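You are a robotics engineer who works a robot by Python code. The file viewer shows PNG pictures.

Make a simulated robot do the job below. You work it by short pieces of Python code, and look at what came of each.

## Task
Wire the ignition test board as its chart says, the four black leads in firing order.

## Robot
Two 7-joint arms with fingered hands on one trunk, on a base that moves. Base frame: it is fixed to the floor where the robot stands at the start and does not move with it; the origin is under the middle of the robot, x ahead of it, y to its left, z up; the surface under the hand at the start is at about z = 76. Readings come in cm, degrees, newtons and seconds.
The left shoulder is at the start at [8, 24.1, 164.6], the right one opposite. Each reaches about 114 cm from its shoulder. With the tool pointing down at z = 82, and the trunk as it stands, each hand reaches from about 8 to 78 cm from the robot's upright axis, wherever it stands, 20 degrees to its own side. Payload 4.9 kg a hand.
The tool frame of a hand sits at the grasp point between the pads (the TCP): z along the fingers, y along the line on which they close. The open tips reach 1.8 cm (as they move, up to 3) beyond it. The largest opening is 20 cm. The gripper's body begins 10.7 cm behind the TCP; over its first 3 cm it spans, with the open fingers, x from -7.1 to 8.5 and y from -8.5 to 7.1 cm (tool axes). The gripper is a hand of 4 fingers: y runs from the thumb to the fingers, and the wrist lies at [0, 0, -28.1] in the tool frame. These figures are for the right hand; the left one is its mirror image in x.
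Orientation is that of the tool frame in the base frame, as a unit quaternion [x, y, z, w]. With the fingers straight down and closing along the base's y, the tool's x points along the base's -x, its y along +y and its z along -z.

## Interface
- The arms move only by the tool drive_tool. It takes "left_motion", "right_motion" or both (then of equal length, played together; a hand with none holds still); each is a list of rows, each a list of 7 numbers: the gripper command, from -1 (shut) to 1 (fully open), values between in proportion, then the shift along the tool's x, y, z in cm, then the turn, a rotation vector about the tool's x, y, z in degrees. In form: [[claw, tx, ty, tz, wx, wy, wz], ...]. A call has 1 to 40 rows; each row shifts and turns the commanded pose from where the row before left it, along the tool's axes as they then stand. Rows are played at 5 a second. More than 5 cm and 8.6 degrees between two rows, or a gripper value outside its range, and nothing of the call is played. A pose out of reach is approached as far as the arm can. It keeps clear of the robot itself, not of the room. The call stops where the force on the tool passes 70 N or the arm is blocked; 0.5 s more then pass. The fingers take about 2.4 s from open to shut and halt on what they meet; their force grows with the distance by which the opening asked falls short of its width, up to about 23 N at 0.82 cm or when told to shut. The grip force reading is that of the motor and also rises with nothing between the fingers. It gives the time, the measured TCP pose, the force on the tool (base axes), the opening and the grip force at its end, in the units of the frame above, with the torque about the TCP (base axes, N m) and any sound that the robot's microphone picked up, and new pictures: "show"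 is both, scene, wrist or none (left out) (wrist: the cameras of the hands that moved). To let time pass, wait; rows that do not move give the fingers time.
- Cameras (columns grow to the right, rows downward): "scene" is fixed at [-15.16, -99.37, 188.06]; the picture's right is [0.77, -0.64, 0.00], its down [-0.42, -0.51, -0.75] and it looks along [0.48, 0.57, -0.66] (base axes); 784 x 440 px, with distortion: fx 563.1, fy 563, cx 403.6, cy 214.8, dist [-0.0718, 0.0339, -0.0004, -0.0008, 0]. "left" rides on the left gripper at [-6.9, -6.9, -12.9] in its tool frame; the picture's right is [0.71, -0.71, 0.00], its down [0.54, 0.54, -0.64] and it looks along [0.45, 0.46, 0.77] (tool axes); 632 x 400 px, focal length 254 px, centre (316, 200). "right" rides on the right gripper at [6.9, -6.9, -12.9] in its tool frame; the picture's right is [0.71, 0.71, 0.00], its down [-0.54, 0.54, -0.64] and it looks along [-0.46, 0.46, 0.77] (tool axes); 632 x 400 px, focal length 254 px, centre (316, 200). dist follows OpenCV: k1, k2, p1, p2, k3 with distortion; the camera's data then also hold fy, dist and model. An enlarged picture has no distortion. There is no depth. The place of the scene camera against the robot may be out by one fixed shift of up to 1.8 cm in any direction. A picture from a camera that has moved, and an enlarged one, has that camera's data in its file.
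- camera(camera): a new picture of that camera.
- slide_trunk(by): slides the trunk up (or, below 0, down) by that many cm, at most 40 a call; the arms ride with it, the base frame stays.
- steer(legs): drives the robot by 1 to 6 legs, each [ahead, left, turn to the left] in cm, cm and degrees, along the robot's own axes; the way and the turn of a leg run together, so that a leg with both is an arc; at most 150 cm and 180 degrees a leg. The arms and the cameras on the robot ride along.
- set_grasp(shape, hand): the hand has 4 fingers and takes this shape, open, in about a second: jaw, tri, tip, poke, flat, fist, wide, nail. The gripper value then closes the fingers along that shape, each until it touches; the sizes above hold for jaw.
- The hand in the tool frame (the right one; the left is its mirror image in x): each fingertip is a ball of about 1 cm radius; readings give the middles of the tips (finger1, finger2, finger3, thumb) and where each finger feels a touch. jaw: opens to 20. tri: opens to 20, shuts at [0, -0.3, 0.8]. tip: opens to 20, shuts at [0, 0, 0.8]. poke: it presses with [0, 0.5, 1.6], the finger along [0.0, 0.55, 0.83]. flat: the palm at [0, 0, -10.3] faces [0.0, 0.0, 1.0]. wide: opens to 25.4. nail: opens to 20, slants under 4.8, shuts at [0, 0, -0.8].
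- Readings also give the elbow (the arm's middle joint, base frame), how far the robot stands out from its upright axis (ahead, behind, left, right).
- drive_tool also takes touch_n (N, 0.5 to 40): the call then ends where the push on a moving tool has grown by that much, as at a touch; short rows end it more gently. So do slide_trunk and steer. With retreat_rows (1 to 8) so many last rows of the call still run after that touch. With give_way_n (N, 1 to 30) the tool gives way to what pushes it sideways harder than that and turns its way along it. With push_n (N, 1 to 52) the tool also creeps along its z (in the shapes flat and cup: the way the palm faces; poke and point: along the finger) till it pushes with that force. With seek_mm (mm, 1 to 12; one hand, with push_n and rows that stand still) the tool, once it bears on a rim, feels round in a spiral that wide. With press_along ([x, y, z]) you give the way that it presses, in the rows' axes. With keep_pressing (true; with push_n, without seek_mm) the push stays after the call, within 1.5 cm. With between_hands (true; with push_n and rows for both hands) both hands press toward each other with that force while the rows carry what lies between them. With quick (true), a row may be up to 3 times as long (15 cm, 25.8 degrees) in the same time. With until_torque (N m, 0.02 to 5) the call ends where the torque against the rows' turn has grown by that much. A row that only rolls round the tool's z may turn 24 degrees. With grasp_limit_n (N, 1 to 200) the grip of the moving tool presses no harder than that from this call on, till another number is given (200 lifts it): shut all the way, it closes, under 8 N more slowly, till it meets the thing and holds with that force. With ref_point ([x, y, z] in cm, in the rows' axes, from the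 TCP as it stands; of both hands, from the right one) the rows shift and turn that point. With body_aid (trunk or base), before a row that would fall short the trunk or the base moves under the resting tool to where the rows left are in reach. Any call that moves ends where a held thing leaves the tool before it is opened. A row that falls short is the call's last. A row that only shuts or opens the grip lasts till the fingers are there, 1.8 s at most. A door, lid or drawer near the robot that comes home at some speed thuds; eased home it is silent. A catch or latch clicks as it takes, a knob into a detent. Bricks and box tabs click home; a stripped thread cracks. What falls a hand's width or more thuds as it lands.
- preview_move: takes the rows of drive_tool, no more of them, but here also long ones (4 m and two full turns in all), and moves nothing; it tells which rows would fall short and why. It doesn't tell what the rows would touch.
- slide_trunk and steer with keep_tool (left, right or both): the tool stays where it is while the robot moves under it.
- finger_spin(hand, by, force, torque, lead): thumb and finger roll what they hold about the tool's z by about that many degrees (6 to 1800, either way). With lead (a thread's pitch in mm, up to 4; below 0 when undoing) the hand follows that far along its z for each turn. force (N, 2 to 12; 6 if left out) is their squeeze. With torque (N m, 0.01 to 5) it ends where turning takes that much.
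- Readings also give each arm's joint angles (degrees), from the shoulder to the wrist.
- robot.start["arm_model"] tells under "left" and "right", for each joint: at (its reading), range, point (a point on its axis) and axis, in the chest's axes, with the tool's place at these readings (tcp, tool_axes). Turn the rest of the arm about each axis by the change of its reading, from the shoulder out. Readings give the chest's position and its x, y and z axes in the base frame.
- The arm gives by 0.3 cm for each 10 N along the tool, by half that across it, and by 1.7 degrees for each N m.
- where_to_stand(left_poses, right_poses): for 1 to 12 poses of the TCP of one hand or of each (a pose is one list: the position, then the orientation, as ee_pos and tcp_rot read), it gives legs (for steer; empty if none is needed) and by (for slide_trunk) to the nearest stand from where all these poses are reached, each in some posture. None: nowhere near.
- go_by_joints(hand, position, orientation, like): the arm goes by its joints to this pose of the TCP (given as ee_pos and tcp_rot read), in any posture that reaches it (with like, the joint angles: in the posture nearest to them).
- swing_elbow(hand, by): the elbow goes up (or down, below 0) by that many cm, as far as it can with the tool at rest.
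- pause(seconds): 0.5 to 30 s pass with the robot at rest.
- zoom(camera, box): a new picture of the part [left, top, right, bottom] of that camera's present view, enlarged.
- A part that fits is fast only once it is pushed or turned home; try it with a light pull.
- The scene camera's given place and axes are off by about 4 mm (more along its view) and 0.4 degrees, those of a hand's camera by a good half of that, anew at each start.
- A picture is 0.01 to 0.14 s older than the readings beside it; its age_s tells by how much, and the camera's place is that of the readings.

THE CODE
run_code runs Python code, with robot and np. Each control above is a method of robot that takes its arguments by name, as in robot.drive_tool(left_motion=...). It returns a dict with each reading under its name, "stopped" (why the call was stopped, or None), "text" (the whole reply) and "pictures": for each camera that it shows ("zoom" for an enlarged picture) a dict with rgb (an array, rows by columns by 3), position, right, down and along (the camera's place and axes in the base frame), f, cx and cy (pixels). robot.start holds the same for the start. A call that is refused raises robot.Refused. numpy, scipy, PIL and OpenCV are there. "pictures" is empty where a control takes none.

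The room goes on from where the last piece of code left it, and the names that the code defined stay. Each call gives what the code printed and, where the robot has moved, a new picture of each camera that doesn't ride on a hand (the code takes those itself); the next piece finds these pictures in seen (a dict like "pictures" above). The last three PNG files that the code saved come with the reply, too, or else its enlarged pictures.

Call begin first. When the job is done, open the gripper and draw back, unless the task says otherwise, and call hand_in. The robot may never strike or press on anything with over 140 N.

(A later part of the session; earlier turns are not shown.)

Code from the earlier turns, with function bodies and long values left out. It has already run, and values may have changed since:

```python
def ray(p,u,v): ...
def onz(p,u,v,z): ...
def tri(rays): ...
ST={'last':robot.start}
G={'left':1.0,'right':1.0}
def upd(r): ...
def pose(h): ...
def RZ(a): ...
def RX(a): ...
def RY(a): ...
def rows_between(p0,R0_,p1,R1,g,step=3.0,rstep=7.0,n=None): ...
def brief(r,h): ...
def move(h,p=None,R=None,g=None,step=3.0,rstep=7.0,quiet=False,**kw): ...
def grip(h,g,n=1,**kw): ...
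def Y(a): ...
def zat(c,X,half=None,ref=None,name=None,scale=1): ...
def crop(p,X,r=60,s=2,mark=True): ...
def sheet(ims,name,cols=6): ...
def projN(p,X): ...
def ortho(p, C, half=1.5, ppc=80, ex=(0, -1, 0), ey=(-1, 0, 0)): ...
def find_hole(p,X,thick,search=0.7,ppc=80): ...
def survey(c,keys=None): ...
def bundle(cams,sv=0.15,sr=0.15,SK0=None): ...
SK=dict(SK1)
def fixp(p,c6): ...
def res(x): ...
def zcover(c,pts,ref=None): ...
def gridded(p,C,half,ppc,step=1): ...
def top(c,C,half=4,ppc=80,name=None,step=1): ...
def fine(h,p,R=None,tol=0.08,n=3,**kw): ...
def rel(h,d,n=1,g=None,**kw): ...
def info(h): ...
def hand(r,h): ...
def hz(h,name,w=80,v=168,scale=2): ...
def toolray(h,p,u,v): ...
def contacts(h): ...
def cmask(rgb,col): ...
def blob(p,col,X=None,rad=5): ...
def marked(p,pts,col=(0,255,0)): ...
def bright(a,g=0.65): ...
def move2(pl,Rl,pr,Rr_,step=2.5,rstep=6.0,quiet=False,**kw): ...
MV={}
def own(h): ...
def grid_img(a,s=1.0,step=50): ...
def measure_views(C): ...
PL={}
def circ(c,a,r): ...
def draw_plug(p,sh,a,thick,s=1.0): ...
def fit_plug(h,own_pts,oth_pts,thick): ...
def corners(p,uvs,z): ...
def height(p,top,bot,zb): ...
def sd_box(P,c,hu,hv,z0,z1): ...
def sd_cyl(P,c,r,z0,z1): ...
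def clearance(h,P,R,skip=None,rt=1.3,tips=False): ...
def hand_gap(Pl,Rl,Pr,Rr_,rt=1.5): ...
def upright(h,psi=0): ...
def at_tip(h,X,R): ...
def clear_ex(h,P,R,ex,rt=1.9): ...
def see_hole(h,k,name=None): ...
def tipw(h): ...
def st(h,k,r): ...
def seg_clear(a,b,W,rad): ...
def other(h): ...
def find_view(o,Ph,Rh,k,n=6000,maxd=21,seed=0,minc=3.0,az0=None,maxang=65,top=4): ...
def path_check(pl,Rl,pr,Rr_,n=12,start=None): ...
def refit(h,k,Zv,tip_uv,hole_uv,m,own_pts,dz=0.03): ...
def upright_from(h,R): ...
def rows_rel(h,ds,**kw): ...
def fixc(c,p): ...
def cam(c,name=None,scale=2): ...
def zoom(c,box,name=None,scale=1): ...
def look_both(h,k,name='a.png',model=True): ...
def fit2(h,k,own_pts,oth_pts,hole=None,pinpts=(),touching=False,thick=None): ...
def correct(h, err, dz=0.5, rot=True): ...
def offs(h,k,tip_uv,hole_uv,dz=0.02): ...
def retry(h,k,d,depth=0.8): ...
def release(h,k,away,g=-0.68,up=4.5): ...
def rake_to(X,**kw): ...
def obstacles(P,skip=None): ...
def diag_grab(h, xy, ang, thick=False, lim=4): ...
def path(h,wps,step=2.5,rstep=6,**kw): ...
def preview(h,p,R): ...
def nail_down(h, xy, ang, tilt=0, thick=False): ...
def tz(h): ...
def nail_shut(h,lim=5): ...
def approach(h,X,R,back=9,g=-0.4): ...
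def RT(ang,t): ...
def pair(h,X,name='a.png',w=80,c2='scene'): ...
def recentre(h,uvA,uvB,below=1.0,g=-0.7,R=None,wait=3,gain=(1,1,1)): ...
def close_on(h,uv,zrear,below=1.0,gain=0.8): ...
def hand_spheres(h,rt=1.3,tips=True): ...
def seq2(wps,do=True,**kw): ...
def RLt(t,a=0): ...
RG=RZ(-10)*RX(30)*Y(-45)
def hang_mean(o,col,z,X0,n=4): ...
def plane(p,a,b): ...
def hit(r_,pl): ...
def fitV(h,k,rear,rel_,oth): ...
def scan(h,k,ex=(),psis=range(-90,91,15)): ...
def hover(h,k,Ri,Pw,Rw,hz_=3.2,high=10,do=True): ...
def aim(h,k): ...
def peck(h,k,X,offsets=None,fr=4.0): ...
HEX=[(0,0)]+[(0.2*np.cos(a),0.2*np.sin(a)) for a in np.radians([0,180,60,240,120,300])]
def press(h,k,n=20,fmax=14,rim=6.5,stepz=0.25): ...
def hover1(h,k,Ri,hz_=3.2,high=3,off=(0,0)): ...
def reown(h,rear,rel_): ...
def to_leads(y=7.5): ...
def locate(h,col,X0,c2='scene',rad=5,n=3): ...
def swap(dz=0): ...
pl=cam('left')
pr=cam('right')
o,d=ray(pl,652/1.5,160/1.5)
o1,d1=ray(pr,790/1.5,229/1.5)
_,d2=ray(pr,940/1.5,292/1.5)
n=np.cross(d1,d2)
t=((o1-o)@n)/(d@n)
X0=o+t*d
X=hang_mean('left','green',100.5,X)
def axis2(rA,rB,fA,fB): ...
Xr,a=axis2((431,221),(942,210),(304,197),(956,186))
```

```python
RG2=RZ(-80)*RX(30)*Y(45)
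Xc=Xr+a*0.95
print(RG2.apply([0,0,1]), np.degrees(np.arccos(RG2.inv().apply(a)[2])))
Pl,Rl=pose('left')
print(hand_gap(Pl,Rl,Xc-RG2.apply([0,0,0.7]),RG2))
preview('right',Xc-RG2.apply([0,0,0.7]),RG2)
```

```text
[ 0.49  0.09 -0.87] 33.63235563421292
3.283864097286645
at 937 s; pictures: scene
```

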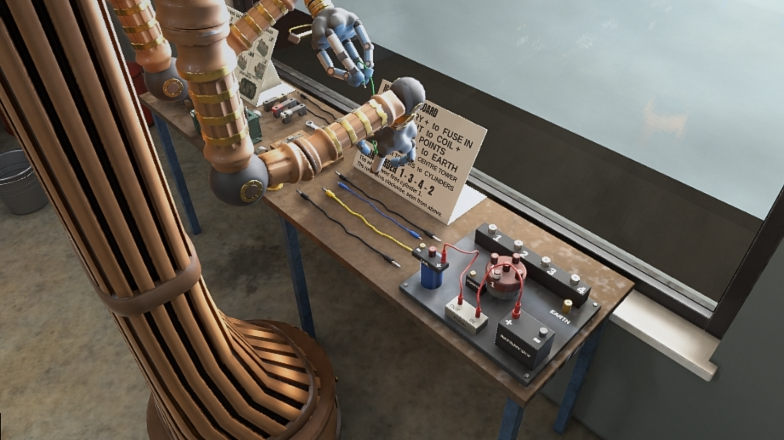

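```python
RG2=RZ(-88)*RX(30)*Y(45)
print(hand_gap(Pl,Rl,Xc-RG2.apply([0,0,0.7]),RG2))
P,R=pose('right'); lean=R.apply([0,0,-1]); lean[2]=0; lean/=np.linalg.norm(lean)
path('right',[(P+lean*7+[0,0,0.5],R),(Xc+[-8,-6,1],RZ(-50)*RX(30)*Y(0))],step=2,rstep=7)
approach('right',Xc,RG2); upd(robot.pause(seconds=1)); pair('right',Xc,c2='left'); info('right')
```

```text
2.975398929227052
left t 942.5 touch [[-0.66, 0.01, 0.56], [0.09, 0.63, 0.66], [0.74, 0.06, 0.95], [0.0, -0.61, 0.78]] w 0.96 gf 20.1
right [57.35, -0.96, 101.53] [4.1, -19.2, -23.1, 115.3, -15.8, -68.2, -29.2] elbow [3.44, -13.89, 124.64]
at 943 s; pictures: scene, a.png
```

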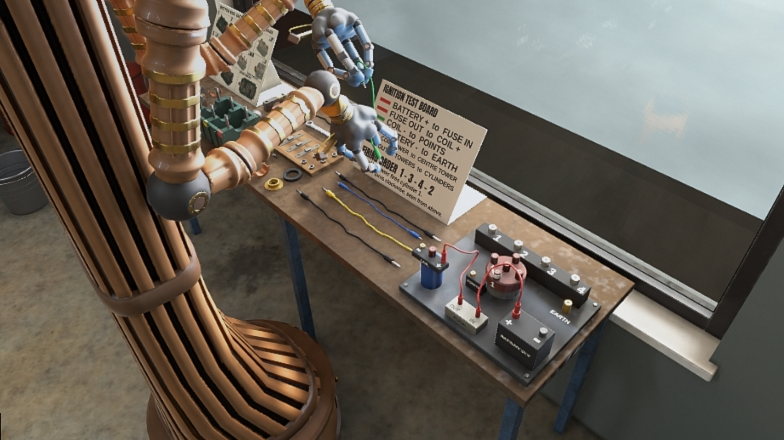

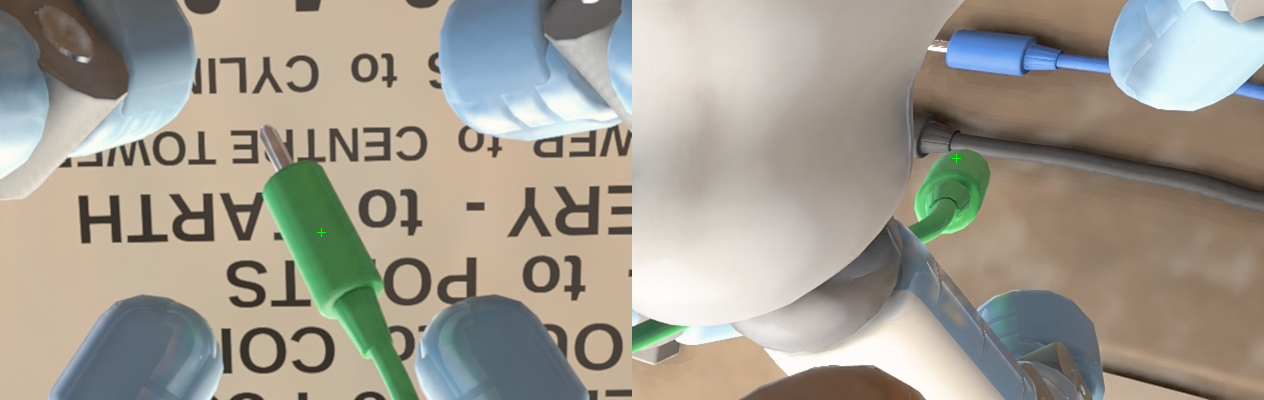

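```python
Xr,a=axis2((350,297),(946,206),(294,180),(960,180))
def recentre2(h,Xr,a,below=0.95,g=-0.7,wait=3):
    P,R=pose(h); c=P+R.apply([0,0,0.7]); d=Xr+a*below-c; print('move',d)
    move(h,P+d,R,step=0.8,quiet=True)
    if g is not None: grip(h,g,wait)
recentre2('right',Xr,a); pair('right',Xc,c2='left')
```

```text
rear [ 58.27  -0.45 101.83] front [58.56 -1.4  99.52] len 2.52 axis [ 0.12 -0.38 -0.92] res [0. 0.] [0.01 0.01]
move [0.68 0.14 0.04]
left t 947.5 touch [[-0.57, 0.05, 0.6], [0.09, 0.58, 0.66], [0.69, 0.01, 0.92], [0.06, -0.58, 0.83]] w 0.96 gf 20.2
at 948 s; pictures: scene, a.png
```

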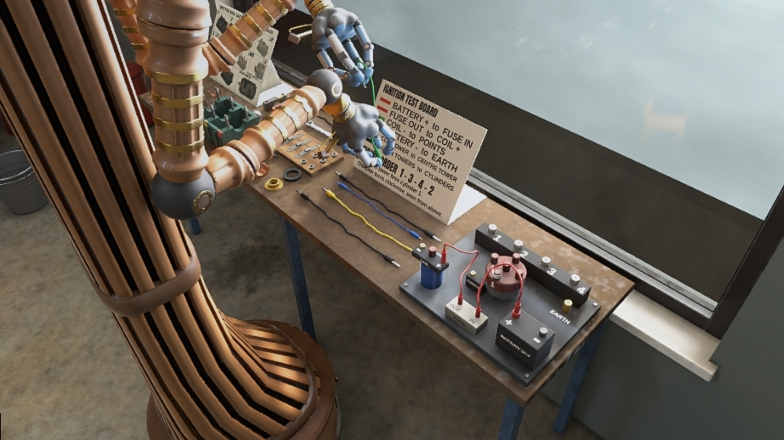

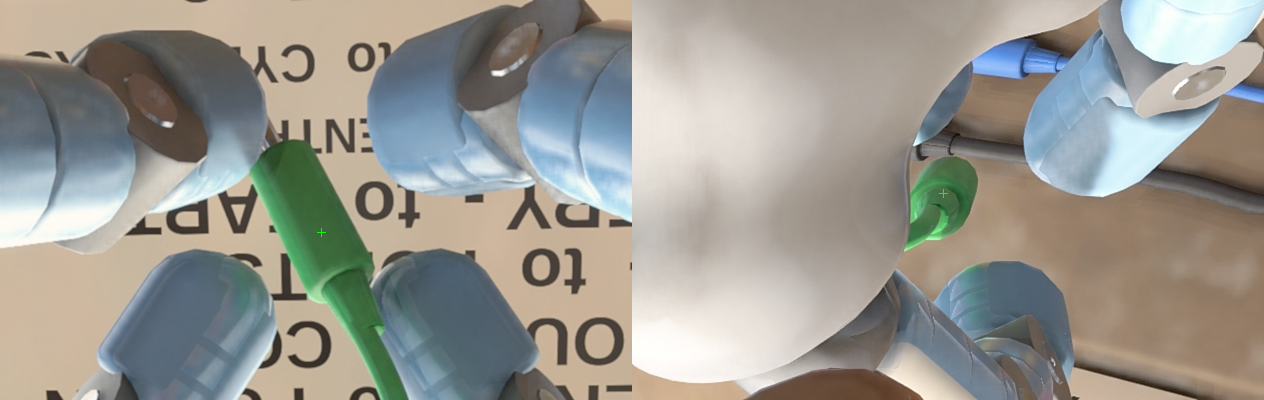

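```python
def shut4(h):
    r=grip(h,-1,4,grasp_limit_n=12); hand(r,h); t=r.get(h+'_touch'); ok=t is not None and all(x is not None for x in t)
    if ok: r=grip(h,-1,4,grasp_limit_n=20); hand(r,h)
    return ok
Xr,a=axis2((341,281),(935,213),(281,160),(949,187))
recentre2('right',Xr,a,g=None)
print(shut4('right')); pair('right',Xc,c2='left')
```

```text
rear [ 58.39  -0.63 101.87] front [58.72 -1.62 99.49] len 2.60 axis [ 0.13 -0.38 -0.92] res [0. 0.] [0.02 0.02]
move [ 0.21 -0.04 -0.05]
right t 951.8 pos [58.22, -0.94, 101.51] F [0.6, 0.9, 1.1] w 0.89 gf 12.5 
   tips [[1.15, 0.02, 0.85], [0.04, 1.3, 0.77], [-1.39, 0.0, 0.81], [0.03, -1.24, 0.72]] 
   touch [[0.51, 0.03, 0.76], [-0.03, 0.77, 0.62], [-0.66, -0.02, 0.83], [0.05, -0.49, 0.9]]  
right t 952.7 pos [58.22, -0.94, 101.51] F [0.4, 0.2, 0.6] w 0.88 gf 20.4 
   tips [[1.15, 0.02, 0.85], [0.04, 1.3, 0.77], [-1.32, -0.01, 0.62], [0.03, -1.24, 0.72]] 
   touch [[0.55, -0.03, 0.71], [0.03, 0.74, 0.63], [-0.71, -0.08, 0.79], [-0.05, -0.51, 0.79]]  
True
left t 952.7 touch [[-0.63, -0.03, 0.63], [0.08, 0.56, 0.59], [0.76, 0.07, 0.92], [0.02, -0.61, 0.79]] w 0.96 gf 19.6
at 953 s; pictures: scene, a.png
```

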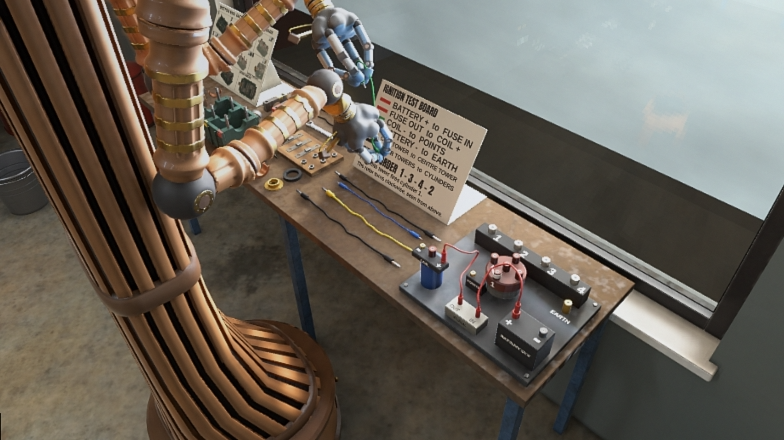

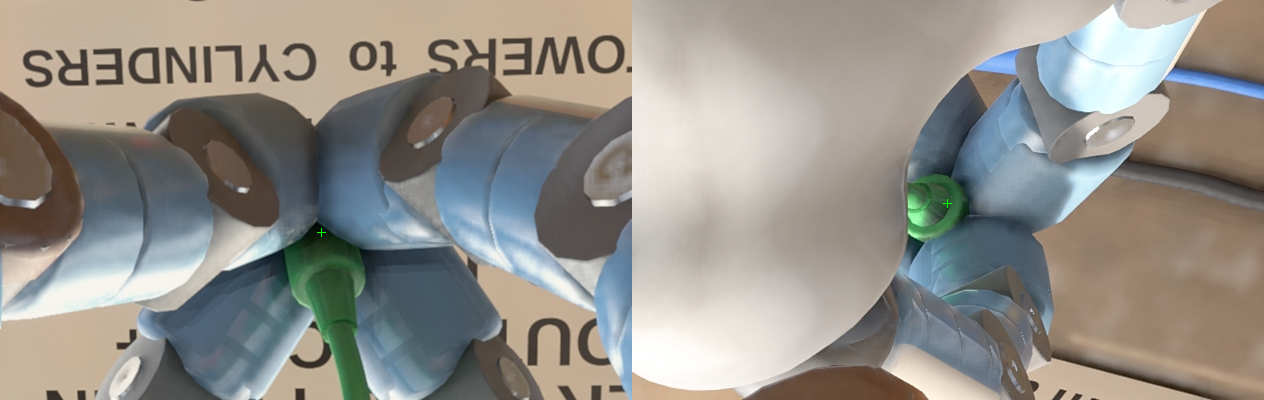

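```python
RL=RX(-30)*Y(-135); RR=RX(30)*Y(-45)
seq2([([55,9,119],RLt(45),[55,-3,105],RZ(-45)*RX(30)*Y(0)),([48,15,111],RL,[48,0,111],RR)])
tz('left'); tz('right')
def to_board(y=-33,x=5):
    b=ST['last']['robot x, y, heading']
    r=upd(robot.steer(legs=[[x-b[0],y-b[1],-b[2]]])); print(r['robot x, y, heading'],r['stopped'],r['chest position']); tz('left'); tz('right'); return r
r=to_board(-32)
by=r['robot x, y, heading'][1]
measure_views([46,by,110])
```

```text
{'gap': 2.5, 'left': (29.4, 'chart'), 'right': (22.2, 'chart'), 'maxd': np.float64(20.9)}
{'gap': 8.0, 'left': (29.7, 'chart'), 'right': (24.1, 'coil-'), 'maxd': np.float64(17.4)}
left t 956.1 touch [[-0.58, -0.09, 0.58], [0.1, 0.64, 0.59], [0.71, -0.07, 0.88], [0.01, -0.65, 0.81]] w 0.96 gf 19.8
right t 956.1 touch [[0.51, -0.02, 0.73], [-0.03, 0.69, 0.58], [-0.7, -0.02, 0.85], [-0.01, -0.53, 0.85]] w 0.88 gf 19.7
[5.24, -31.22, -0.0] None [5.66, -30.92, 168.24]
left t 958.9 touch [[-0.63, 0.06, 0.62], [0.09, 0.61, 0.59], [0.69, 0.0, 0.93], [0.07, -0.6, 0.81]] w 0.96 gf 20.0
right t 958.9 touch [[0.5, -0.01, 0.7], [0.01, 0.7, 0.63], [-0.64, 0.04, 0.79], [-0.08, -0.48, 0.75]] w 0.88 gf 19.6
at 963 s; pictures: scene, a.png
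```

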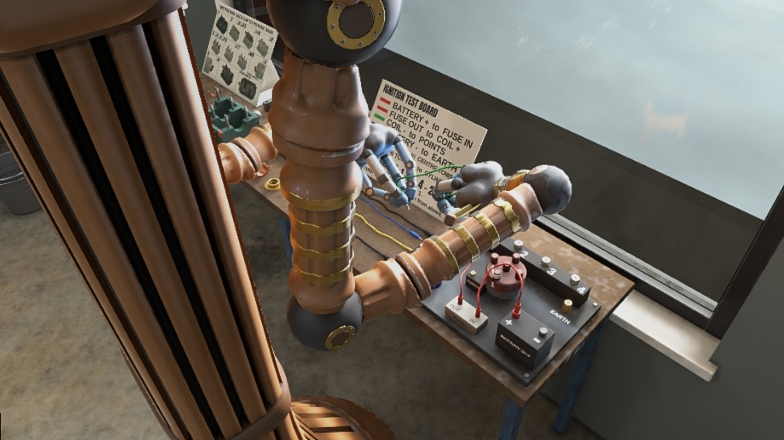

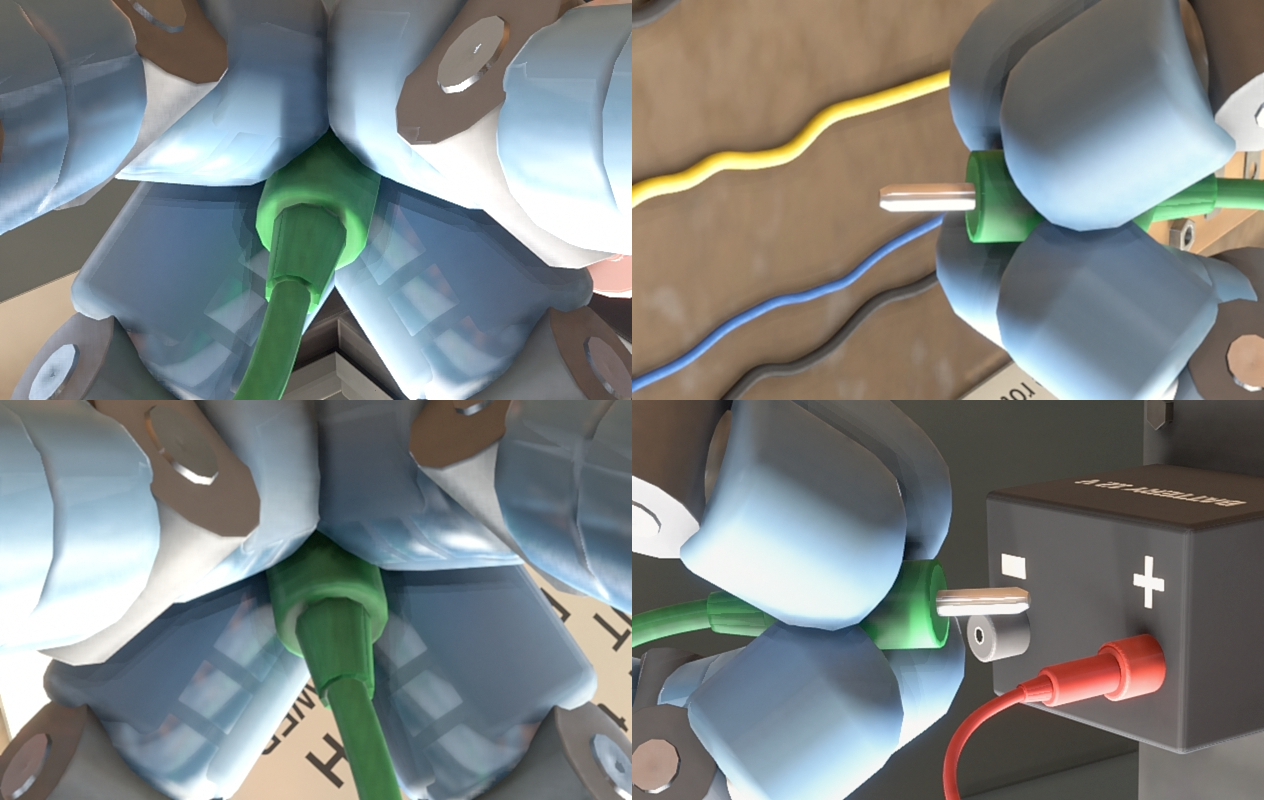

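```python
fitV('left','coil-',(311,226),(293,295),dict(tip=(880,198),sh=(973,196),rel=(1216,193)))
fitV('right','points',(330,615),(345,694),dict(tip=(1029,600),sh=(938,603),rel=(708,611)))
print(PL)
scan('right','points'); scan('left','coil-')
```

```text
left sh [ 0.22 -0.22  2.04] tilt in hand 10.7 world axis [0.04 0.7  0.71] tip-hole [-7.32 -3.03 17.79] dq [ 0.02 -0.14  0.07] dh [ 0.01 -0.06  0.03] maxres 1.0 finger clr [ 0.38  0.42 -0.03  0.05]
right sh [-0.2  -0.25  2.19] tilt in hand 9.9 world axis [ 0.09 -0.73  0.68] tip-hole [-14.28   2.53  23.67] dq [0.08 0.23 0.07] dh [0.03 0.1  0.03] maxres 1.8 finger clr [0.4  0.52 0.39 0.14]
{'left': {'sh': array([ 0.22, -0.22,  2.04]), 'a': array([-0.11,  0.15, -0.98]), 'tip': array([ 0.36, -0.43,  3.37]), 'thick': False}, 'right': {'sh': array([-0.2 , -0.25,  2.19]), 'a': array([ 0.04,  0.17, -0.99]), 'tip': array([-0.26, -0.48,  3.52]), 'thick': False}}
-90 d3 -1.1 dist -0.9 | -75 plug_coil+ -1.2 coil+ -1.2 | -60 d3 -0.2 dist 0.1 | -45 dist -0.7 d1 -0.5 | -30 dist -1.3 d1 -0.7 | -15 dist -1.3 dC -0.2 | 0 dist -1.3 d3 -1.1 | 15 d3 -1.9 dist -1.3 | 30 d3 -0.8 dist -0.7 | 45 d1 -1.5 dist -1.2 | 60 dist -1.8 d1 -0.7 | 75 dist -1.8 dC -1.4 | 90 dist -1.8 d3 -1.5 | 
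-90 coilT 0.6 coilp 1.9 | -75 coilT 0.4 coilp 1.9 | -60 coilT 0.1 plug_coil+ 1.5 | -45 coilT 0.0 plug_coil+ 1.2 | -30 coilT 0.1 plug_coil+ 1.6 | -15 coilT 0.3 coilp 1.9 | 0 coilT 0.8 coilp 1.8 | 15 coilT 0.4 coilp 1.6 | 30 coilT 0.0 coilp 1.6 | 45 coilT -0.1 plug_coil+ 1.1 | 60 coilT -0.1 plug_coil+ 0.8 | 75 coilT 0.1 plug_coil+ 1.4 | 90 coilT 0.6 coilp 1.6 |
at 963 s; pictures: none, as the robot has not moved
```

```python
scan('right','points',psis=range(-80,-40,4))
scan('right','points',psis=range(-180,181,10))
```

```text
-80 plug_coil+ -1.3 coil+ -1.3 | -76 plug_coil+ -1.3 coil+ -1.3 | -72 plug_coil+ -0.9 coil+ -0.9 | -68 d3 -0.7 coilp -0.6 | -64 d3 -0.4 coilp -0.2 | -60 d3 -0.2 dist 0.1 | -56 dist -0.0 d3 0.1 | -52 dist -0.3 d1 0.1 | -48 dist -0.5 d1 -0.3 | -44 dist -0.8 d1 -0.6 | 
-180 d3 -1.9 dist -1.1 | -170 d3 -1.2 dist -1.0 | -160 plug_coil+ -0.6 dist -0.5 | -150 plug_coil+ -0.3 dist 0.1 | -140 dist -0.3 plug_coil+ 0.5 | -130 dist -0.6 d1 0.5 | -120 dist -0.9 d1 0.7 | -110 dist -1.0 d3 0.0 | -100 dist -1.0 d3 -0.6 | -90 d3 -1.1 dist -0.9 | -80 plug_coil+ -1.3 coil+ -1.3 | -70 d3 -0.8 coilp -0.7 | -60 d3 -0.2 dist 0.1 | -50 dist -0.4 d1 -0.1 | -40 dist -1.0 d1 -0.7 | -30 dist -1.3 d1 -0.7 | -20 dist -1.3 d1 -0.2 | -10 dist -1.3 dC -0.4 | 0 dist -1.3 d3 -1.1 | 10 d3 -1.8 dist -1.3 | 20 d3 -1.6 dist -1.2 | 30 d3 -0.8 dist -0.7 | 40 d1 -1.3 dist -1.0 | 50 dist -1.5 d1 -1.5 | 60 dist -1.8 d1 -0.7 | 70 dist -1.8 dC -1.1 | 80 dist -1.8 dC -1.2 | 90 dist -1.8 d3 -1.5 | 100 dist -1.7 d3 -1.5 | 110 dist -1.2 d3 -1.0 | 120 dist -0.6 d1 -0.2 | 130 dist -1.0 d1 -0.6 | 140 dist -1.1 d1 -0.2 | 150 dist -1.3 dC 0.2 | 160 dist -1.4 d3 -0.6 | 170 d3 -1.4 dist -1.4 | 180 d3 -1.9 dist -1.1 |
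at 963 s; pictures: none, as the robot has not moved
```

```python
move2([52,-22,108],RX(-15)*Y(-135),[54,-43,108],RX(15)*Y(-45),quiet=True)
pl=cam('left','a.png',2); pr=cam('right','b.png',2)
```

```text
at 964 s; pictures: scene, a.png, b.png
```

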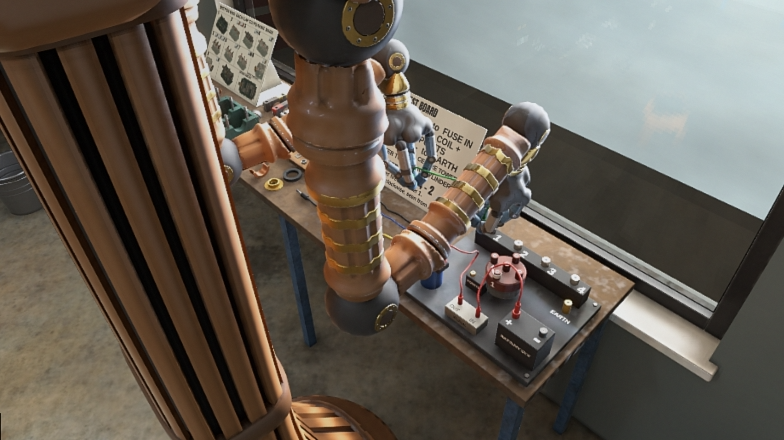

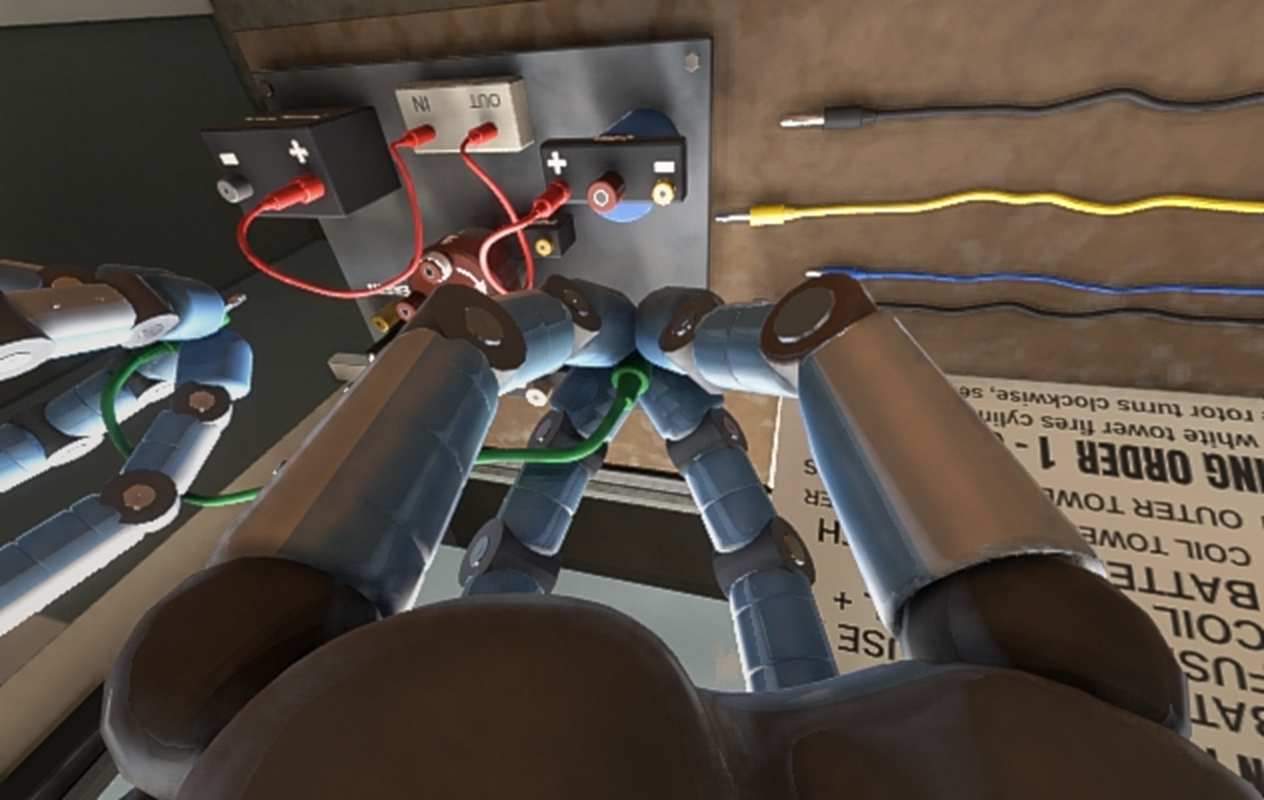

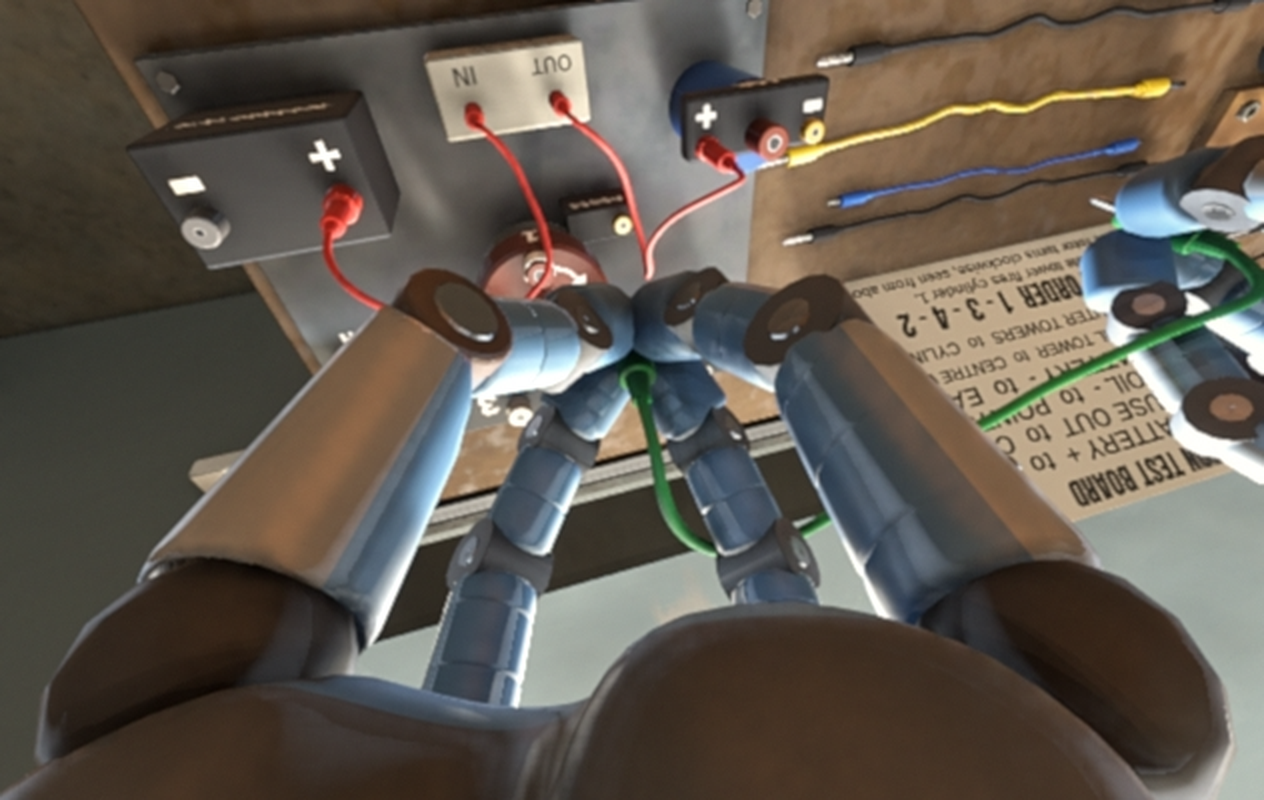

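```python
scan('left','points',psis=range(10,55,4))
scan('right','coil-')
# red loop positions
print(tri([ray(pl,486/2,255/2),ray(pr,660/2,225/2)]))
```

```text
10 d3 -1.1 plug_coil+ -0.9 | 14 coil+ -1.2 plug_coil+ -1.2 | 18 plug_coil+ -1.3 coil+ -1.2 | 22 plug_coil+ -1.1 coil+ -0.9 | 26 plug_coil+ -0.8 coilp -0.5 | 30 plug_coil+ -0.4 coilp -0.1 | 34 dist 0.0 plug_coil+ 0.1 | 38 dist -0.2 plug_coil+ 0.6 | 42 dist -0.4 d1 0.3 | 46 dist -0.6 d1 0.1 | 50 dist -0.8 d1 -0.0 | 54 dist -0.9 d1 -0.1 | 
-90 coilT 0.8 coilp 1.9 | -75 coilT 0.2 coilp 1.8 | -60 coilT -0.2 coilp 1.7 | -45 coilT -0.3 plug_coil+ 0.5 | -30 coilT -0.3 plug_coil+ 0.1 | -15 coilT -0.0 plug_coil+ 0.9 | 0 coilT 0.5 coilp 1.7 | 15 coilT 0.0 coilp 1.7 | 30 coilT -0.5 plug_coil+ 0.8 | 45 coilT -0.7 plug_coil+ -0.6 | 60 coilT -0.6 plug_coil+ -0.1 | 75 coilT -0.3 plug_coil+ 1.4 | 90 coilT 0.4 coilp 1.8 | 
(array([ 56.84, -36.78,  91.46]), [0.18159371321825735, 0.1815937132182749])
at 964 s; pictures: none, as the robot has not moved
```

```python
def stereo_curve(pa,ca,pb,cb,s=2):
    cb=np.array(cb,float)/s; t=np.linspace(0,len(cb)-1,120); cb=np.c_[np.interp(t,range(len(cb)),cb[:,0]),np.interp(t,range(len(cb)),cb[:,1])]
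    out=[]
    for u,v in ca:
        best=min(((lambda z:(z[1][0],z[0]))(tri([ray(pa,u/s,v/s),ray(pb,*q)])) for q in cb),key=lambda z:z[0]); out.append(best[1]); print(best[1],round(best[0],2))
    return out
c=stereo_curve(pr,[(590,132),(610,155),(625,183),(635,215),(645,250),(648,275)],pl,[(466,150),(480,172),(497,195),(512,215),(523,240),(530,265),(529,287)])
print(); c=stereo_curve(pr,[(745,178),(720,192),(690,205),(665,222),(652,245),(648,275)],pl,[(545,210),(535,215),(510,230),(490,245),(484,262),(490,280),(505,293)])
print(); c=stereo_curve(pr,[(500,145),(520,175),(535,210),(547,245),(548,275),(535,295)],pl,[(396,150),(408,180),(417,215),(419,250),(408,275),(385,290),(350,296)])
```

```text
[ 52.57 -39.78  86.03] 0.01
[ 53.9  -38.64  86.4 ] 0.02
[ 55.77 -37.61  86.09] 0.01
[ 58.07 -36.84  85.84] 0.01
[ 60.41 -36.27  86.47] 0.02
[ 61.79 -36.25  87.13] 0.25

[ 53.68 -32.7   93.53] 0.01
[ 54.45 -33.9   93.11] 0.01
[ 55.43 -35.19  91.96] 0.0
[ 56.51 -36.5   91.43] 0.01
[ 57.96 -37.21  91.19] 0.0
[ 60.7  -37.    89.76] 0.01

[ 52.8  -45.31  86.67] 0.0
[ 54.34 -44.44  87.52] 0.02
[ 56.19 -43.87  88.35] 0.03
[ 57.97 -43.5   89.56] 0.03
[ 59.27 -43.77  90.93] 0.01
[ 60.05 -44.76  91.77] 0.01
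at 964 s; pictures: none, as the robot has not moved
```

```python
Ri=upright('left',35)
Rw=RX(38)*Y(-45)
W=[(at_tip('left',[62,-27,98],Ri),Ri,[56,-45,106],Rw),
   (at_tip('left',[64.5,-30.5,87],Ri),Ri,[58,-46.5,101],Rw),
   (at_tip('left',[63,-33,85.8],Ri),Ri,[57,-48.5,100],Rw),
   (at_tip('left',[60.1,-36.9,85.6],Ri),Ri,[56,-52,99.5],Rw)]
seq2(W,do=False)
for w in W: print(clear_ex('left',w[0],w[1],['points'],1.3))
```

```text
{'gap': 9.5, 'left': (10.1, 'plug_coil+'), 'right': (13.6, 'plug_bat+'), 'maxd': np.float64(20.5)}
{'gap': 8.5, 'left': (4.1, 'plug_coil+'), 'right': (8.2, 'plug_bat+'), 'maxd': np.float64(20.2)}
{'gap': 7.9, 'left': (1.5, 'plug_coil+'), 'right': (6.7, 'plug_bat+'), 'maxd': np.float64(20.2)}
{'gap': 7.1, 'left': (-0.1, 'plug_coil+'), 'right': (4.9, 'plug_bat+'), 'maxd': np.float64(19.7)}
plug_coil+ 10.3 coilT 11.9
plug_coil+ 4.1 coilT 4.5
plug_coil+ 1.5 coilT 3.1
plug_coil+ 0.8 d3 1.5
at 964 s; pictures: none, as the robot has not moved
```

```python
Ri=upright('left',38)
W=[(at_tip('left',[63,-27,98],Ri),Ri,[57,-45,106],Rw),
   (at_tip('left',[65.5,-31,87],Ri),Ri,[59,-46.5,100],Rw),
   (at_tip('left',[63.3,-34.4,85.8],Ri),Ri,[58,-48.5,99],Rw),
   (at_tip('left',[60.1,-36.9,85.6],Ri),Ri,[57,-50,98.5],Rw)]
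seq2(W,do=False)
for w in W: print(clear_ex('left',w[0],w[1],['points'],1.3))
r=move2(*W[0],quiet=True); r=move2(*W[1],quiet=True,step=1.5); tz('left'); tz('right')
pl=cam('left','a.png',1.5); pr=cam('right','b.png',1.5)
```

```text
{'gap': 9.4, 'left': (10.7, 'plug_coil+'), 'right': (13.5, 'plug_bat+'), 'maxd': np.float64(20.5)}
{'gap': 7.6, 'left': (4.4, 'plug_coil+'), 'right': (7.2, 'plug_bat+'), 'maxd': np.float64(19.4)}
{'gap': 6.2, 'left': (1.5, 'plug_coil+'), 'right': (5.7, 'plug_bat+'), 'maxd': np.float64(19.1)}
{'gap': 4.8, 'left': (0.5, 'plug_coil+'), 'right': (4.7, 'plug_bat+'), 'maxd': np.float64(17.7)}
plug_coil+ 10.8 coilT 12.4
plug_coil+ 4.4 coilT 5.2
plug_coil+ 1.5 d3 1.8
plug_coil+ 1.1 d3 1.6
left t 969.1 touch [[-0.62, -0.04, 0.72], [0.07, 0.57, 0.56], [0.63, 0.01, 0.85], [-0.03, -0.59, 0.82]] w 0.97 gf 20.0
right t 969.1 touch [[0.49, 0.0, 0.66], [0.06, 0.68, 0.64], [-0.68, -0.03, 0.85], [-0.15, -0.47, 0.78]] w 0.88 gf 20.2
at 969 s; pictures: scene, a.png, b.png
```

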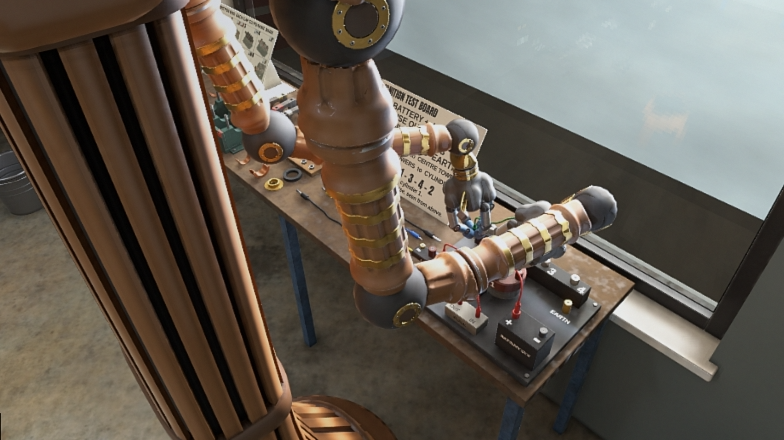

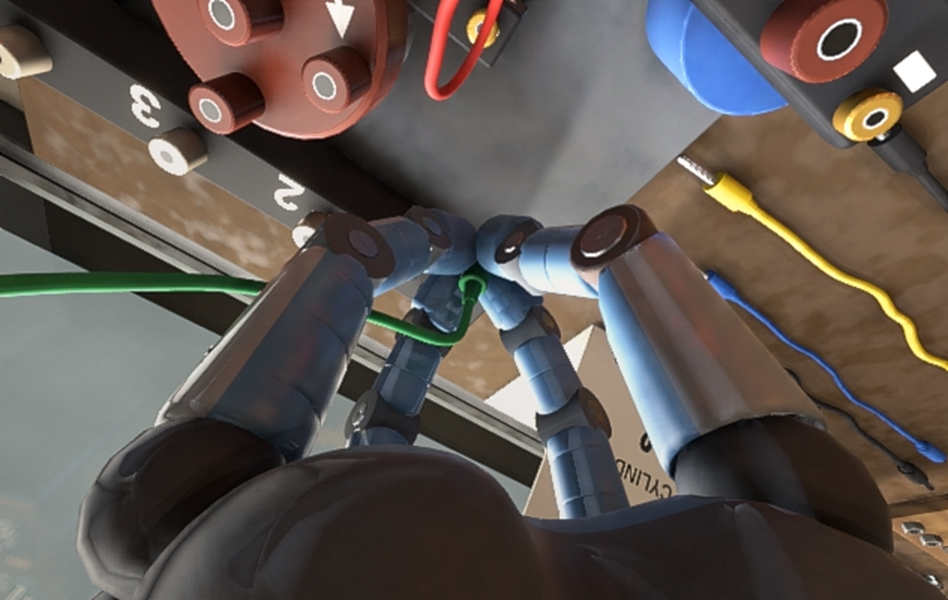

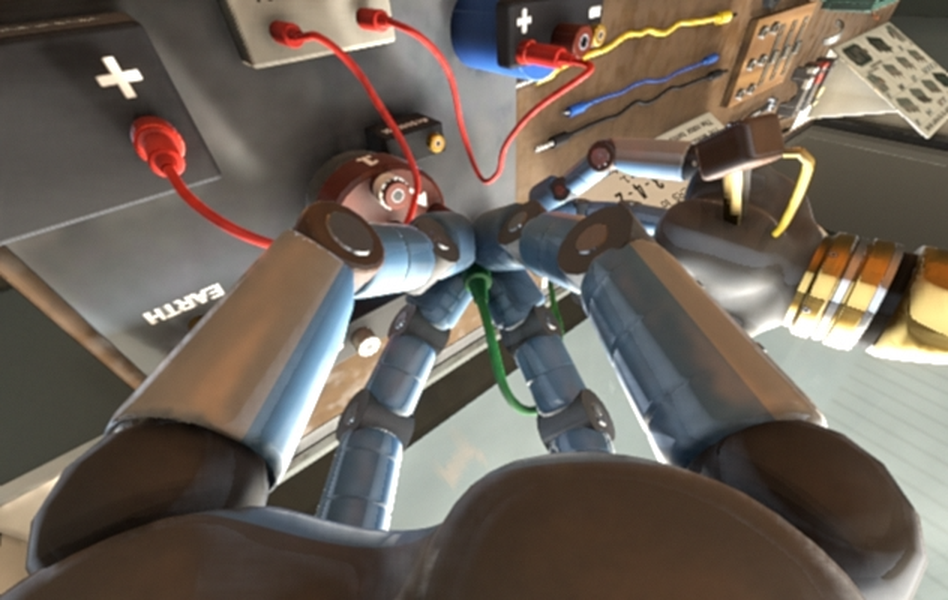

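```python
r=move2(*W[2],quiet=True,step=0.8,touch_n=5); print(r['stopped'])
r=move2(*W[3],quiet=True,step=0.6,touch_n=5); print(r['stopped'],r['left_wrist_force']); tz('left'); tz('right')
pl=cam('left','a.png',1.5); zat('right',SK['points']+[0,0,3],half=90,name='b.png',scale=1.5)
```

```text
None
None [0.7, 0.0, -1.5]
left t 973.6 touch [[-0.64, 0.04, 0.64], [0.13, 0.64, 0.6], [0.62, -0.06, 0.83], [-0.05, -0.64, 0.8]] w 0.97 gf 20.1
right t 973.6 touch [[0.58, -0.02, 0.71], [0.0, 0.69, 0.58], [-0.72, -0.05, 0.79], [-0.04, -0.52, 0.78]] w 0.88 gf 19.8
at 974 s; pictures: scene, a.png, b.png
```

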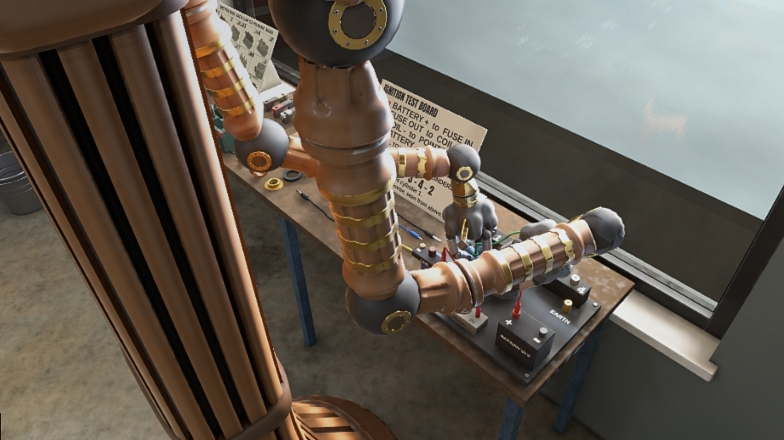

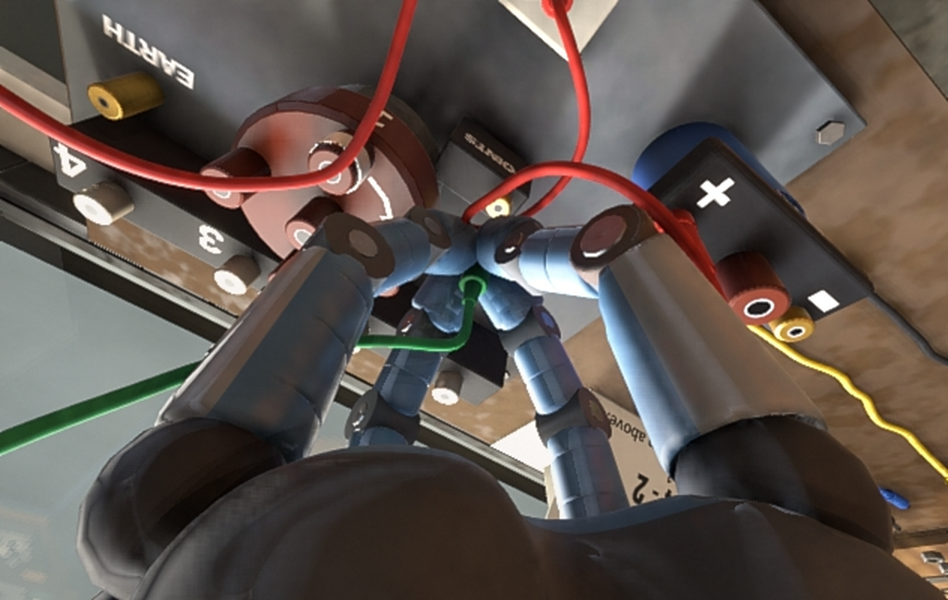

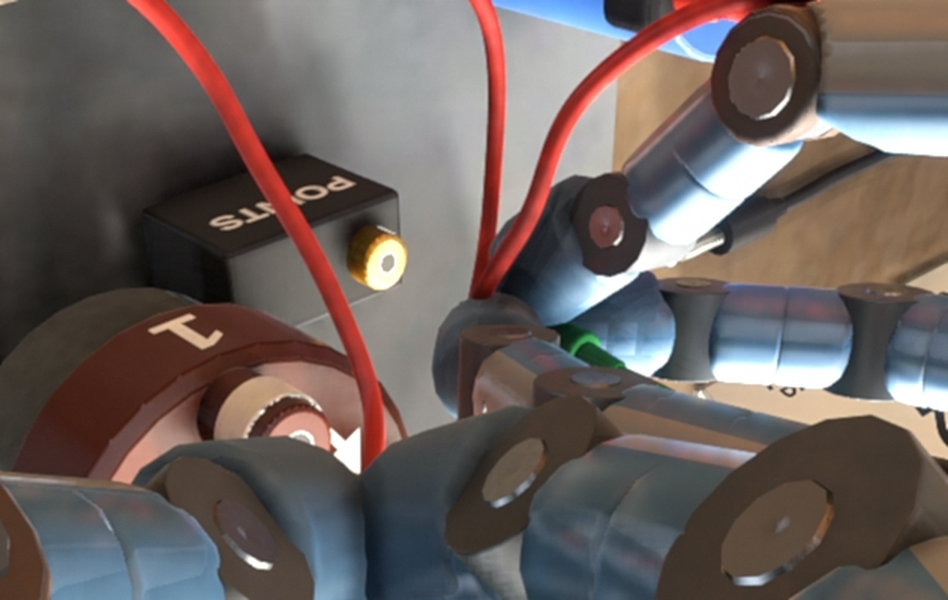

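```python
X,s=aim('left','points')
z=zat('right',SK['points']); X2,s2,_,im=find_hole(z,SK['points'],False,0.8); print(X2,s2)
```

```text
hole points [ 60.12 -36.81  82.7 ] off [0.01 0.05 0.  ] score 68 tip [ 60.17 -36.97  85.57]
[ 60.11 -37.04  82.7 ] 73.90565490722656
at 974 s; pictures: scene, a.png
```

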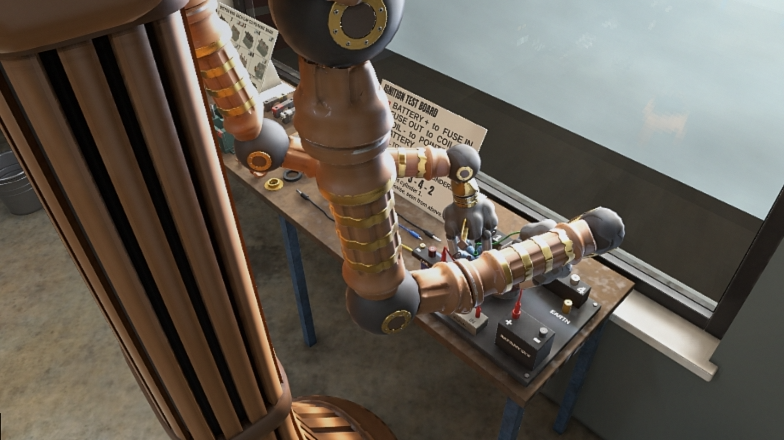

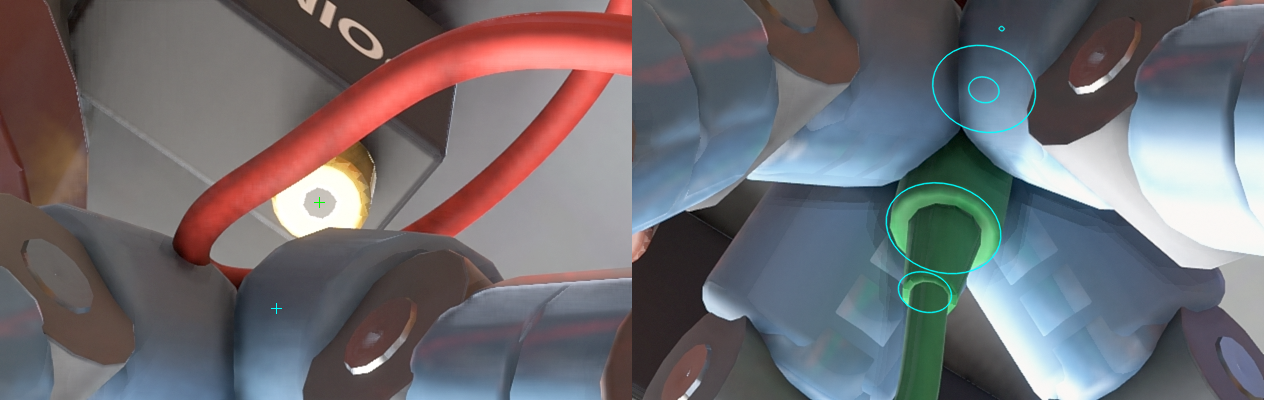

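```python
reown('left',(945,228),(928,296))
Xh=(X*0.7+X2*0.3)
if peck('left','points',Xh,HEX): print(press('left','points'))
tz('left'); tz('right')
zat('right',SK['points']+[0,0,1.5],half=50,name='b.png',scale=1.5)
```

```text
tip change [-0.11 -0.06  0.03] world axis [0.02 0.03 1.  ]
try [0. 0.] tip-socket [-0.08  0.08 -0.46] F [-0.2, 0.0, 2.6]
-0.75:4 | -0.86:5 | -1.05:8 | -1.27:12 | -1.67:9 heard: snap | -1.54:12 | -1.57:19 F [-5.9, 3.4, 18.7] 
True
left t 986.8 touch [[-0.57, -0.05, 0.57], [0.1, 0.66, 0.67], [0.59, 0.04, 0.74], [-0.01, -0.59, 0.91]] w 1.04 gf 20.2
right t 986.8 touch [[0.46, 0.01, 0.66], [-0.03, 0.74, 0.63], [-0.72, -0.03, 0.8], [-0.07, -0.49, 0.8]] w 0.88 gf 19.5
at 987 s; pictures: scene, b.png
```

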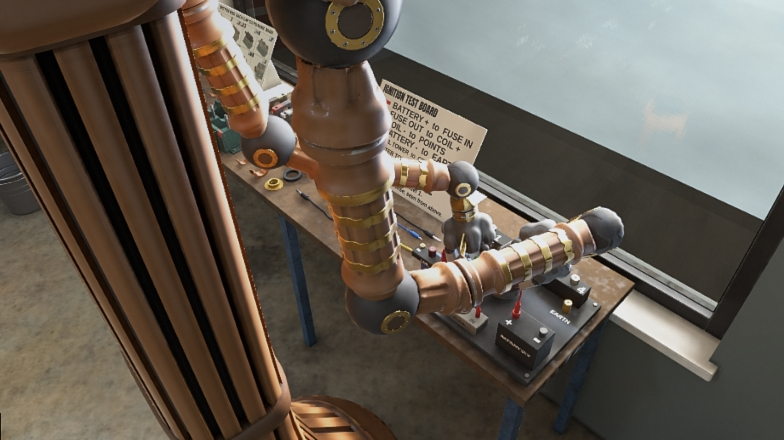

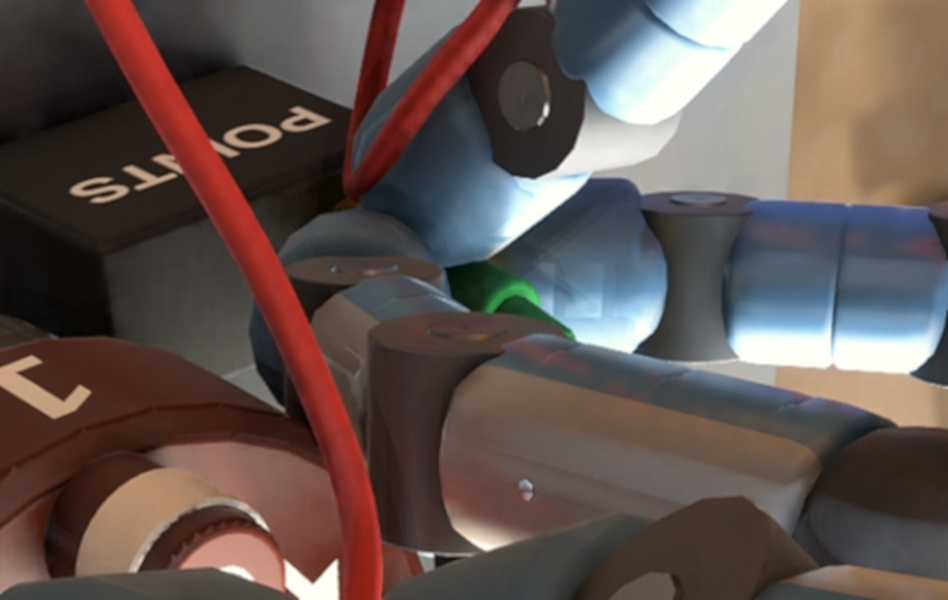

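```python
r=release('left','points',[0,3,13],g=-0.75,up=5)
if not r['stopped']:
    G['left']=-0.6
    move('left',[55,-6,104],RZ(10)*RX(-30)*Y(-135),quiet=True)
tz('right')
zat('right',SK['points']+[0,0,2.5],half=70,name='b.png',scale=1.5)
pr=cam('right','a.png',1.5)
```

```text
left t 994.1 pos [59.79, -36.65, 84.42] F [-6.0, 1.7, 1.3] w 2.4 gf 0.2 
   tips [[-2.24, 0.08, 0.9], [0.03, 2.22, 0.79], [2.29, -0.01, 0.88], [-0.04, -2.26, 0.84]] 
   touch [[-4.52, 0.89, -0.8], None, None, None]  
left t=1000.4 pos [59.49, -33.59, 97.56] F [-0.3, -0.1, 0.2] w 2.45 gf 0.2 stop: None
   err [-0.3   0.06  0.14] 0.1 deg
right t 1002.9 touch [[0.5, -0.03, 0.68], [0.01, 0.72, 0.54], [-0.73, -0.02, 0.8], [-0.1, -0.48, 0.79]] w 0.88 gf 19.7
at 1003 s; pictures: scene, b.png, a.png
```

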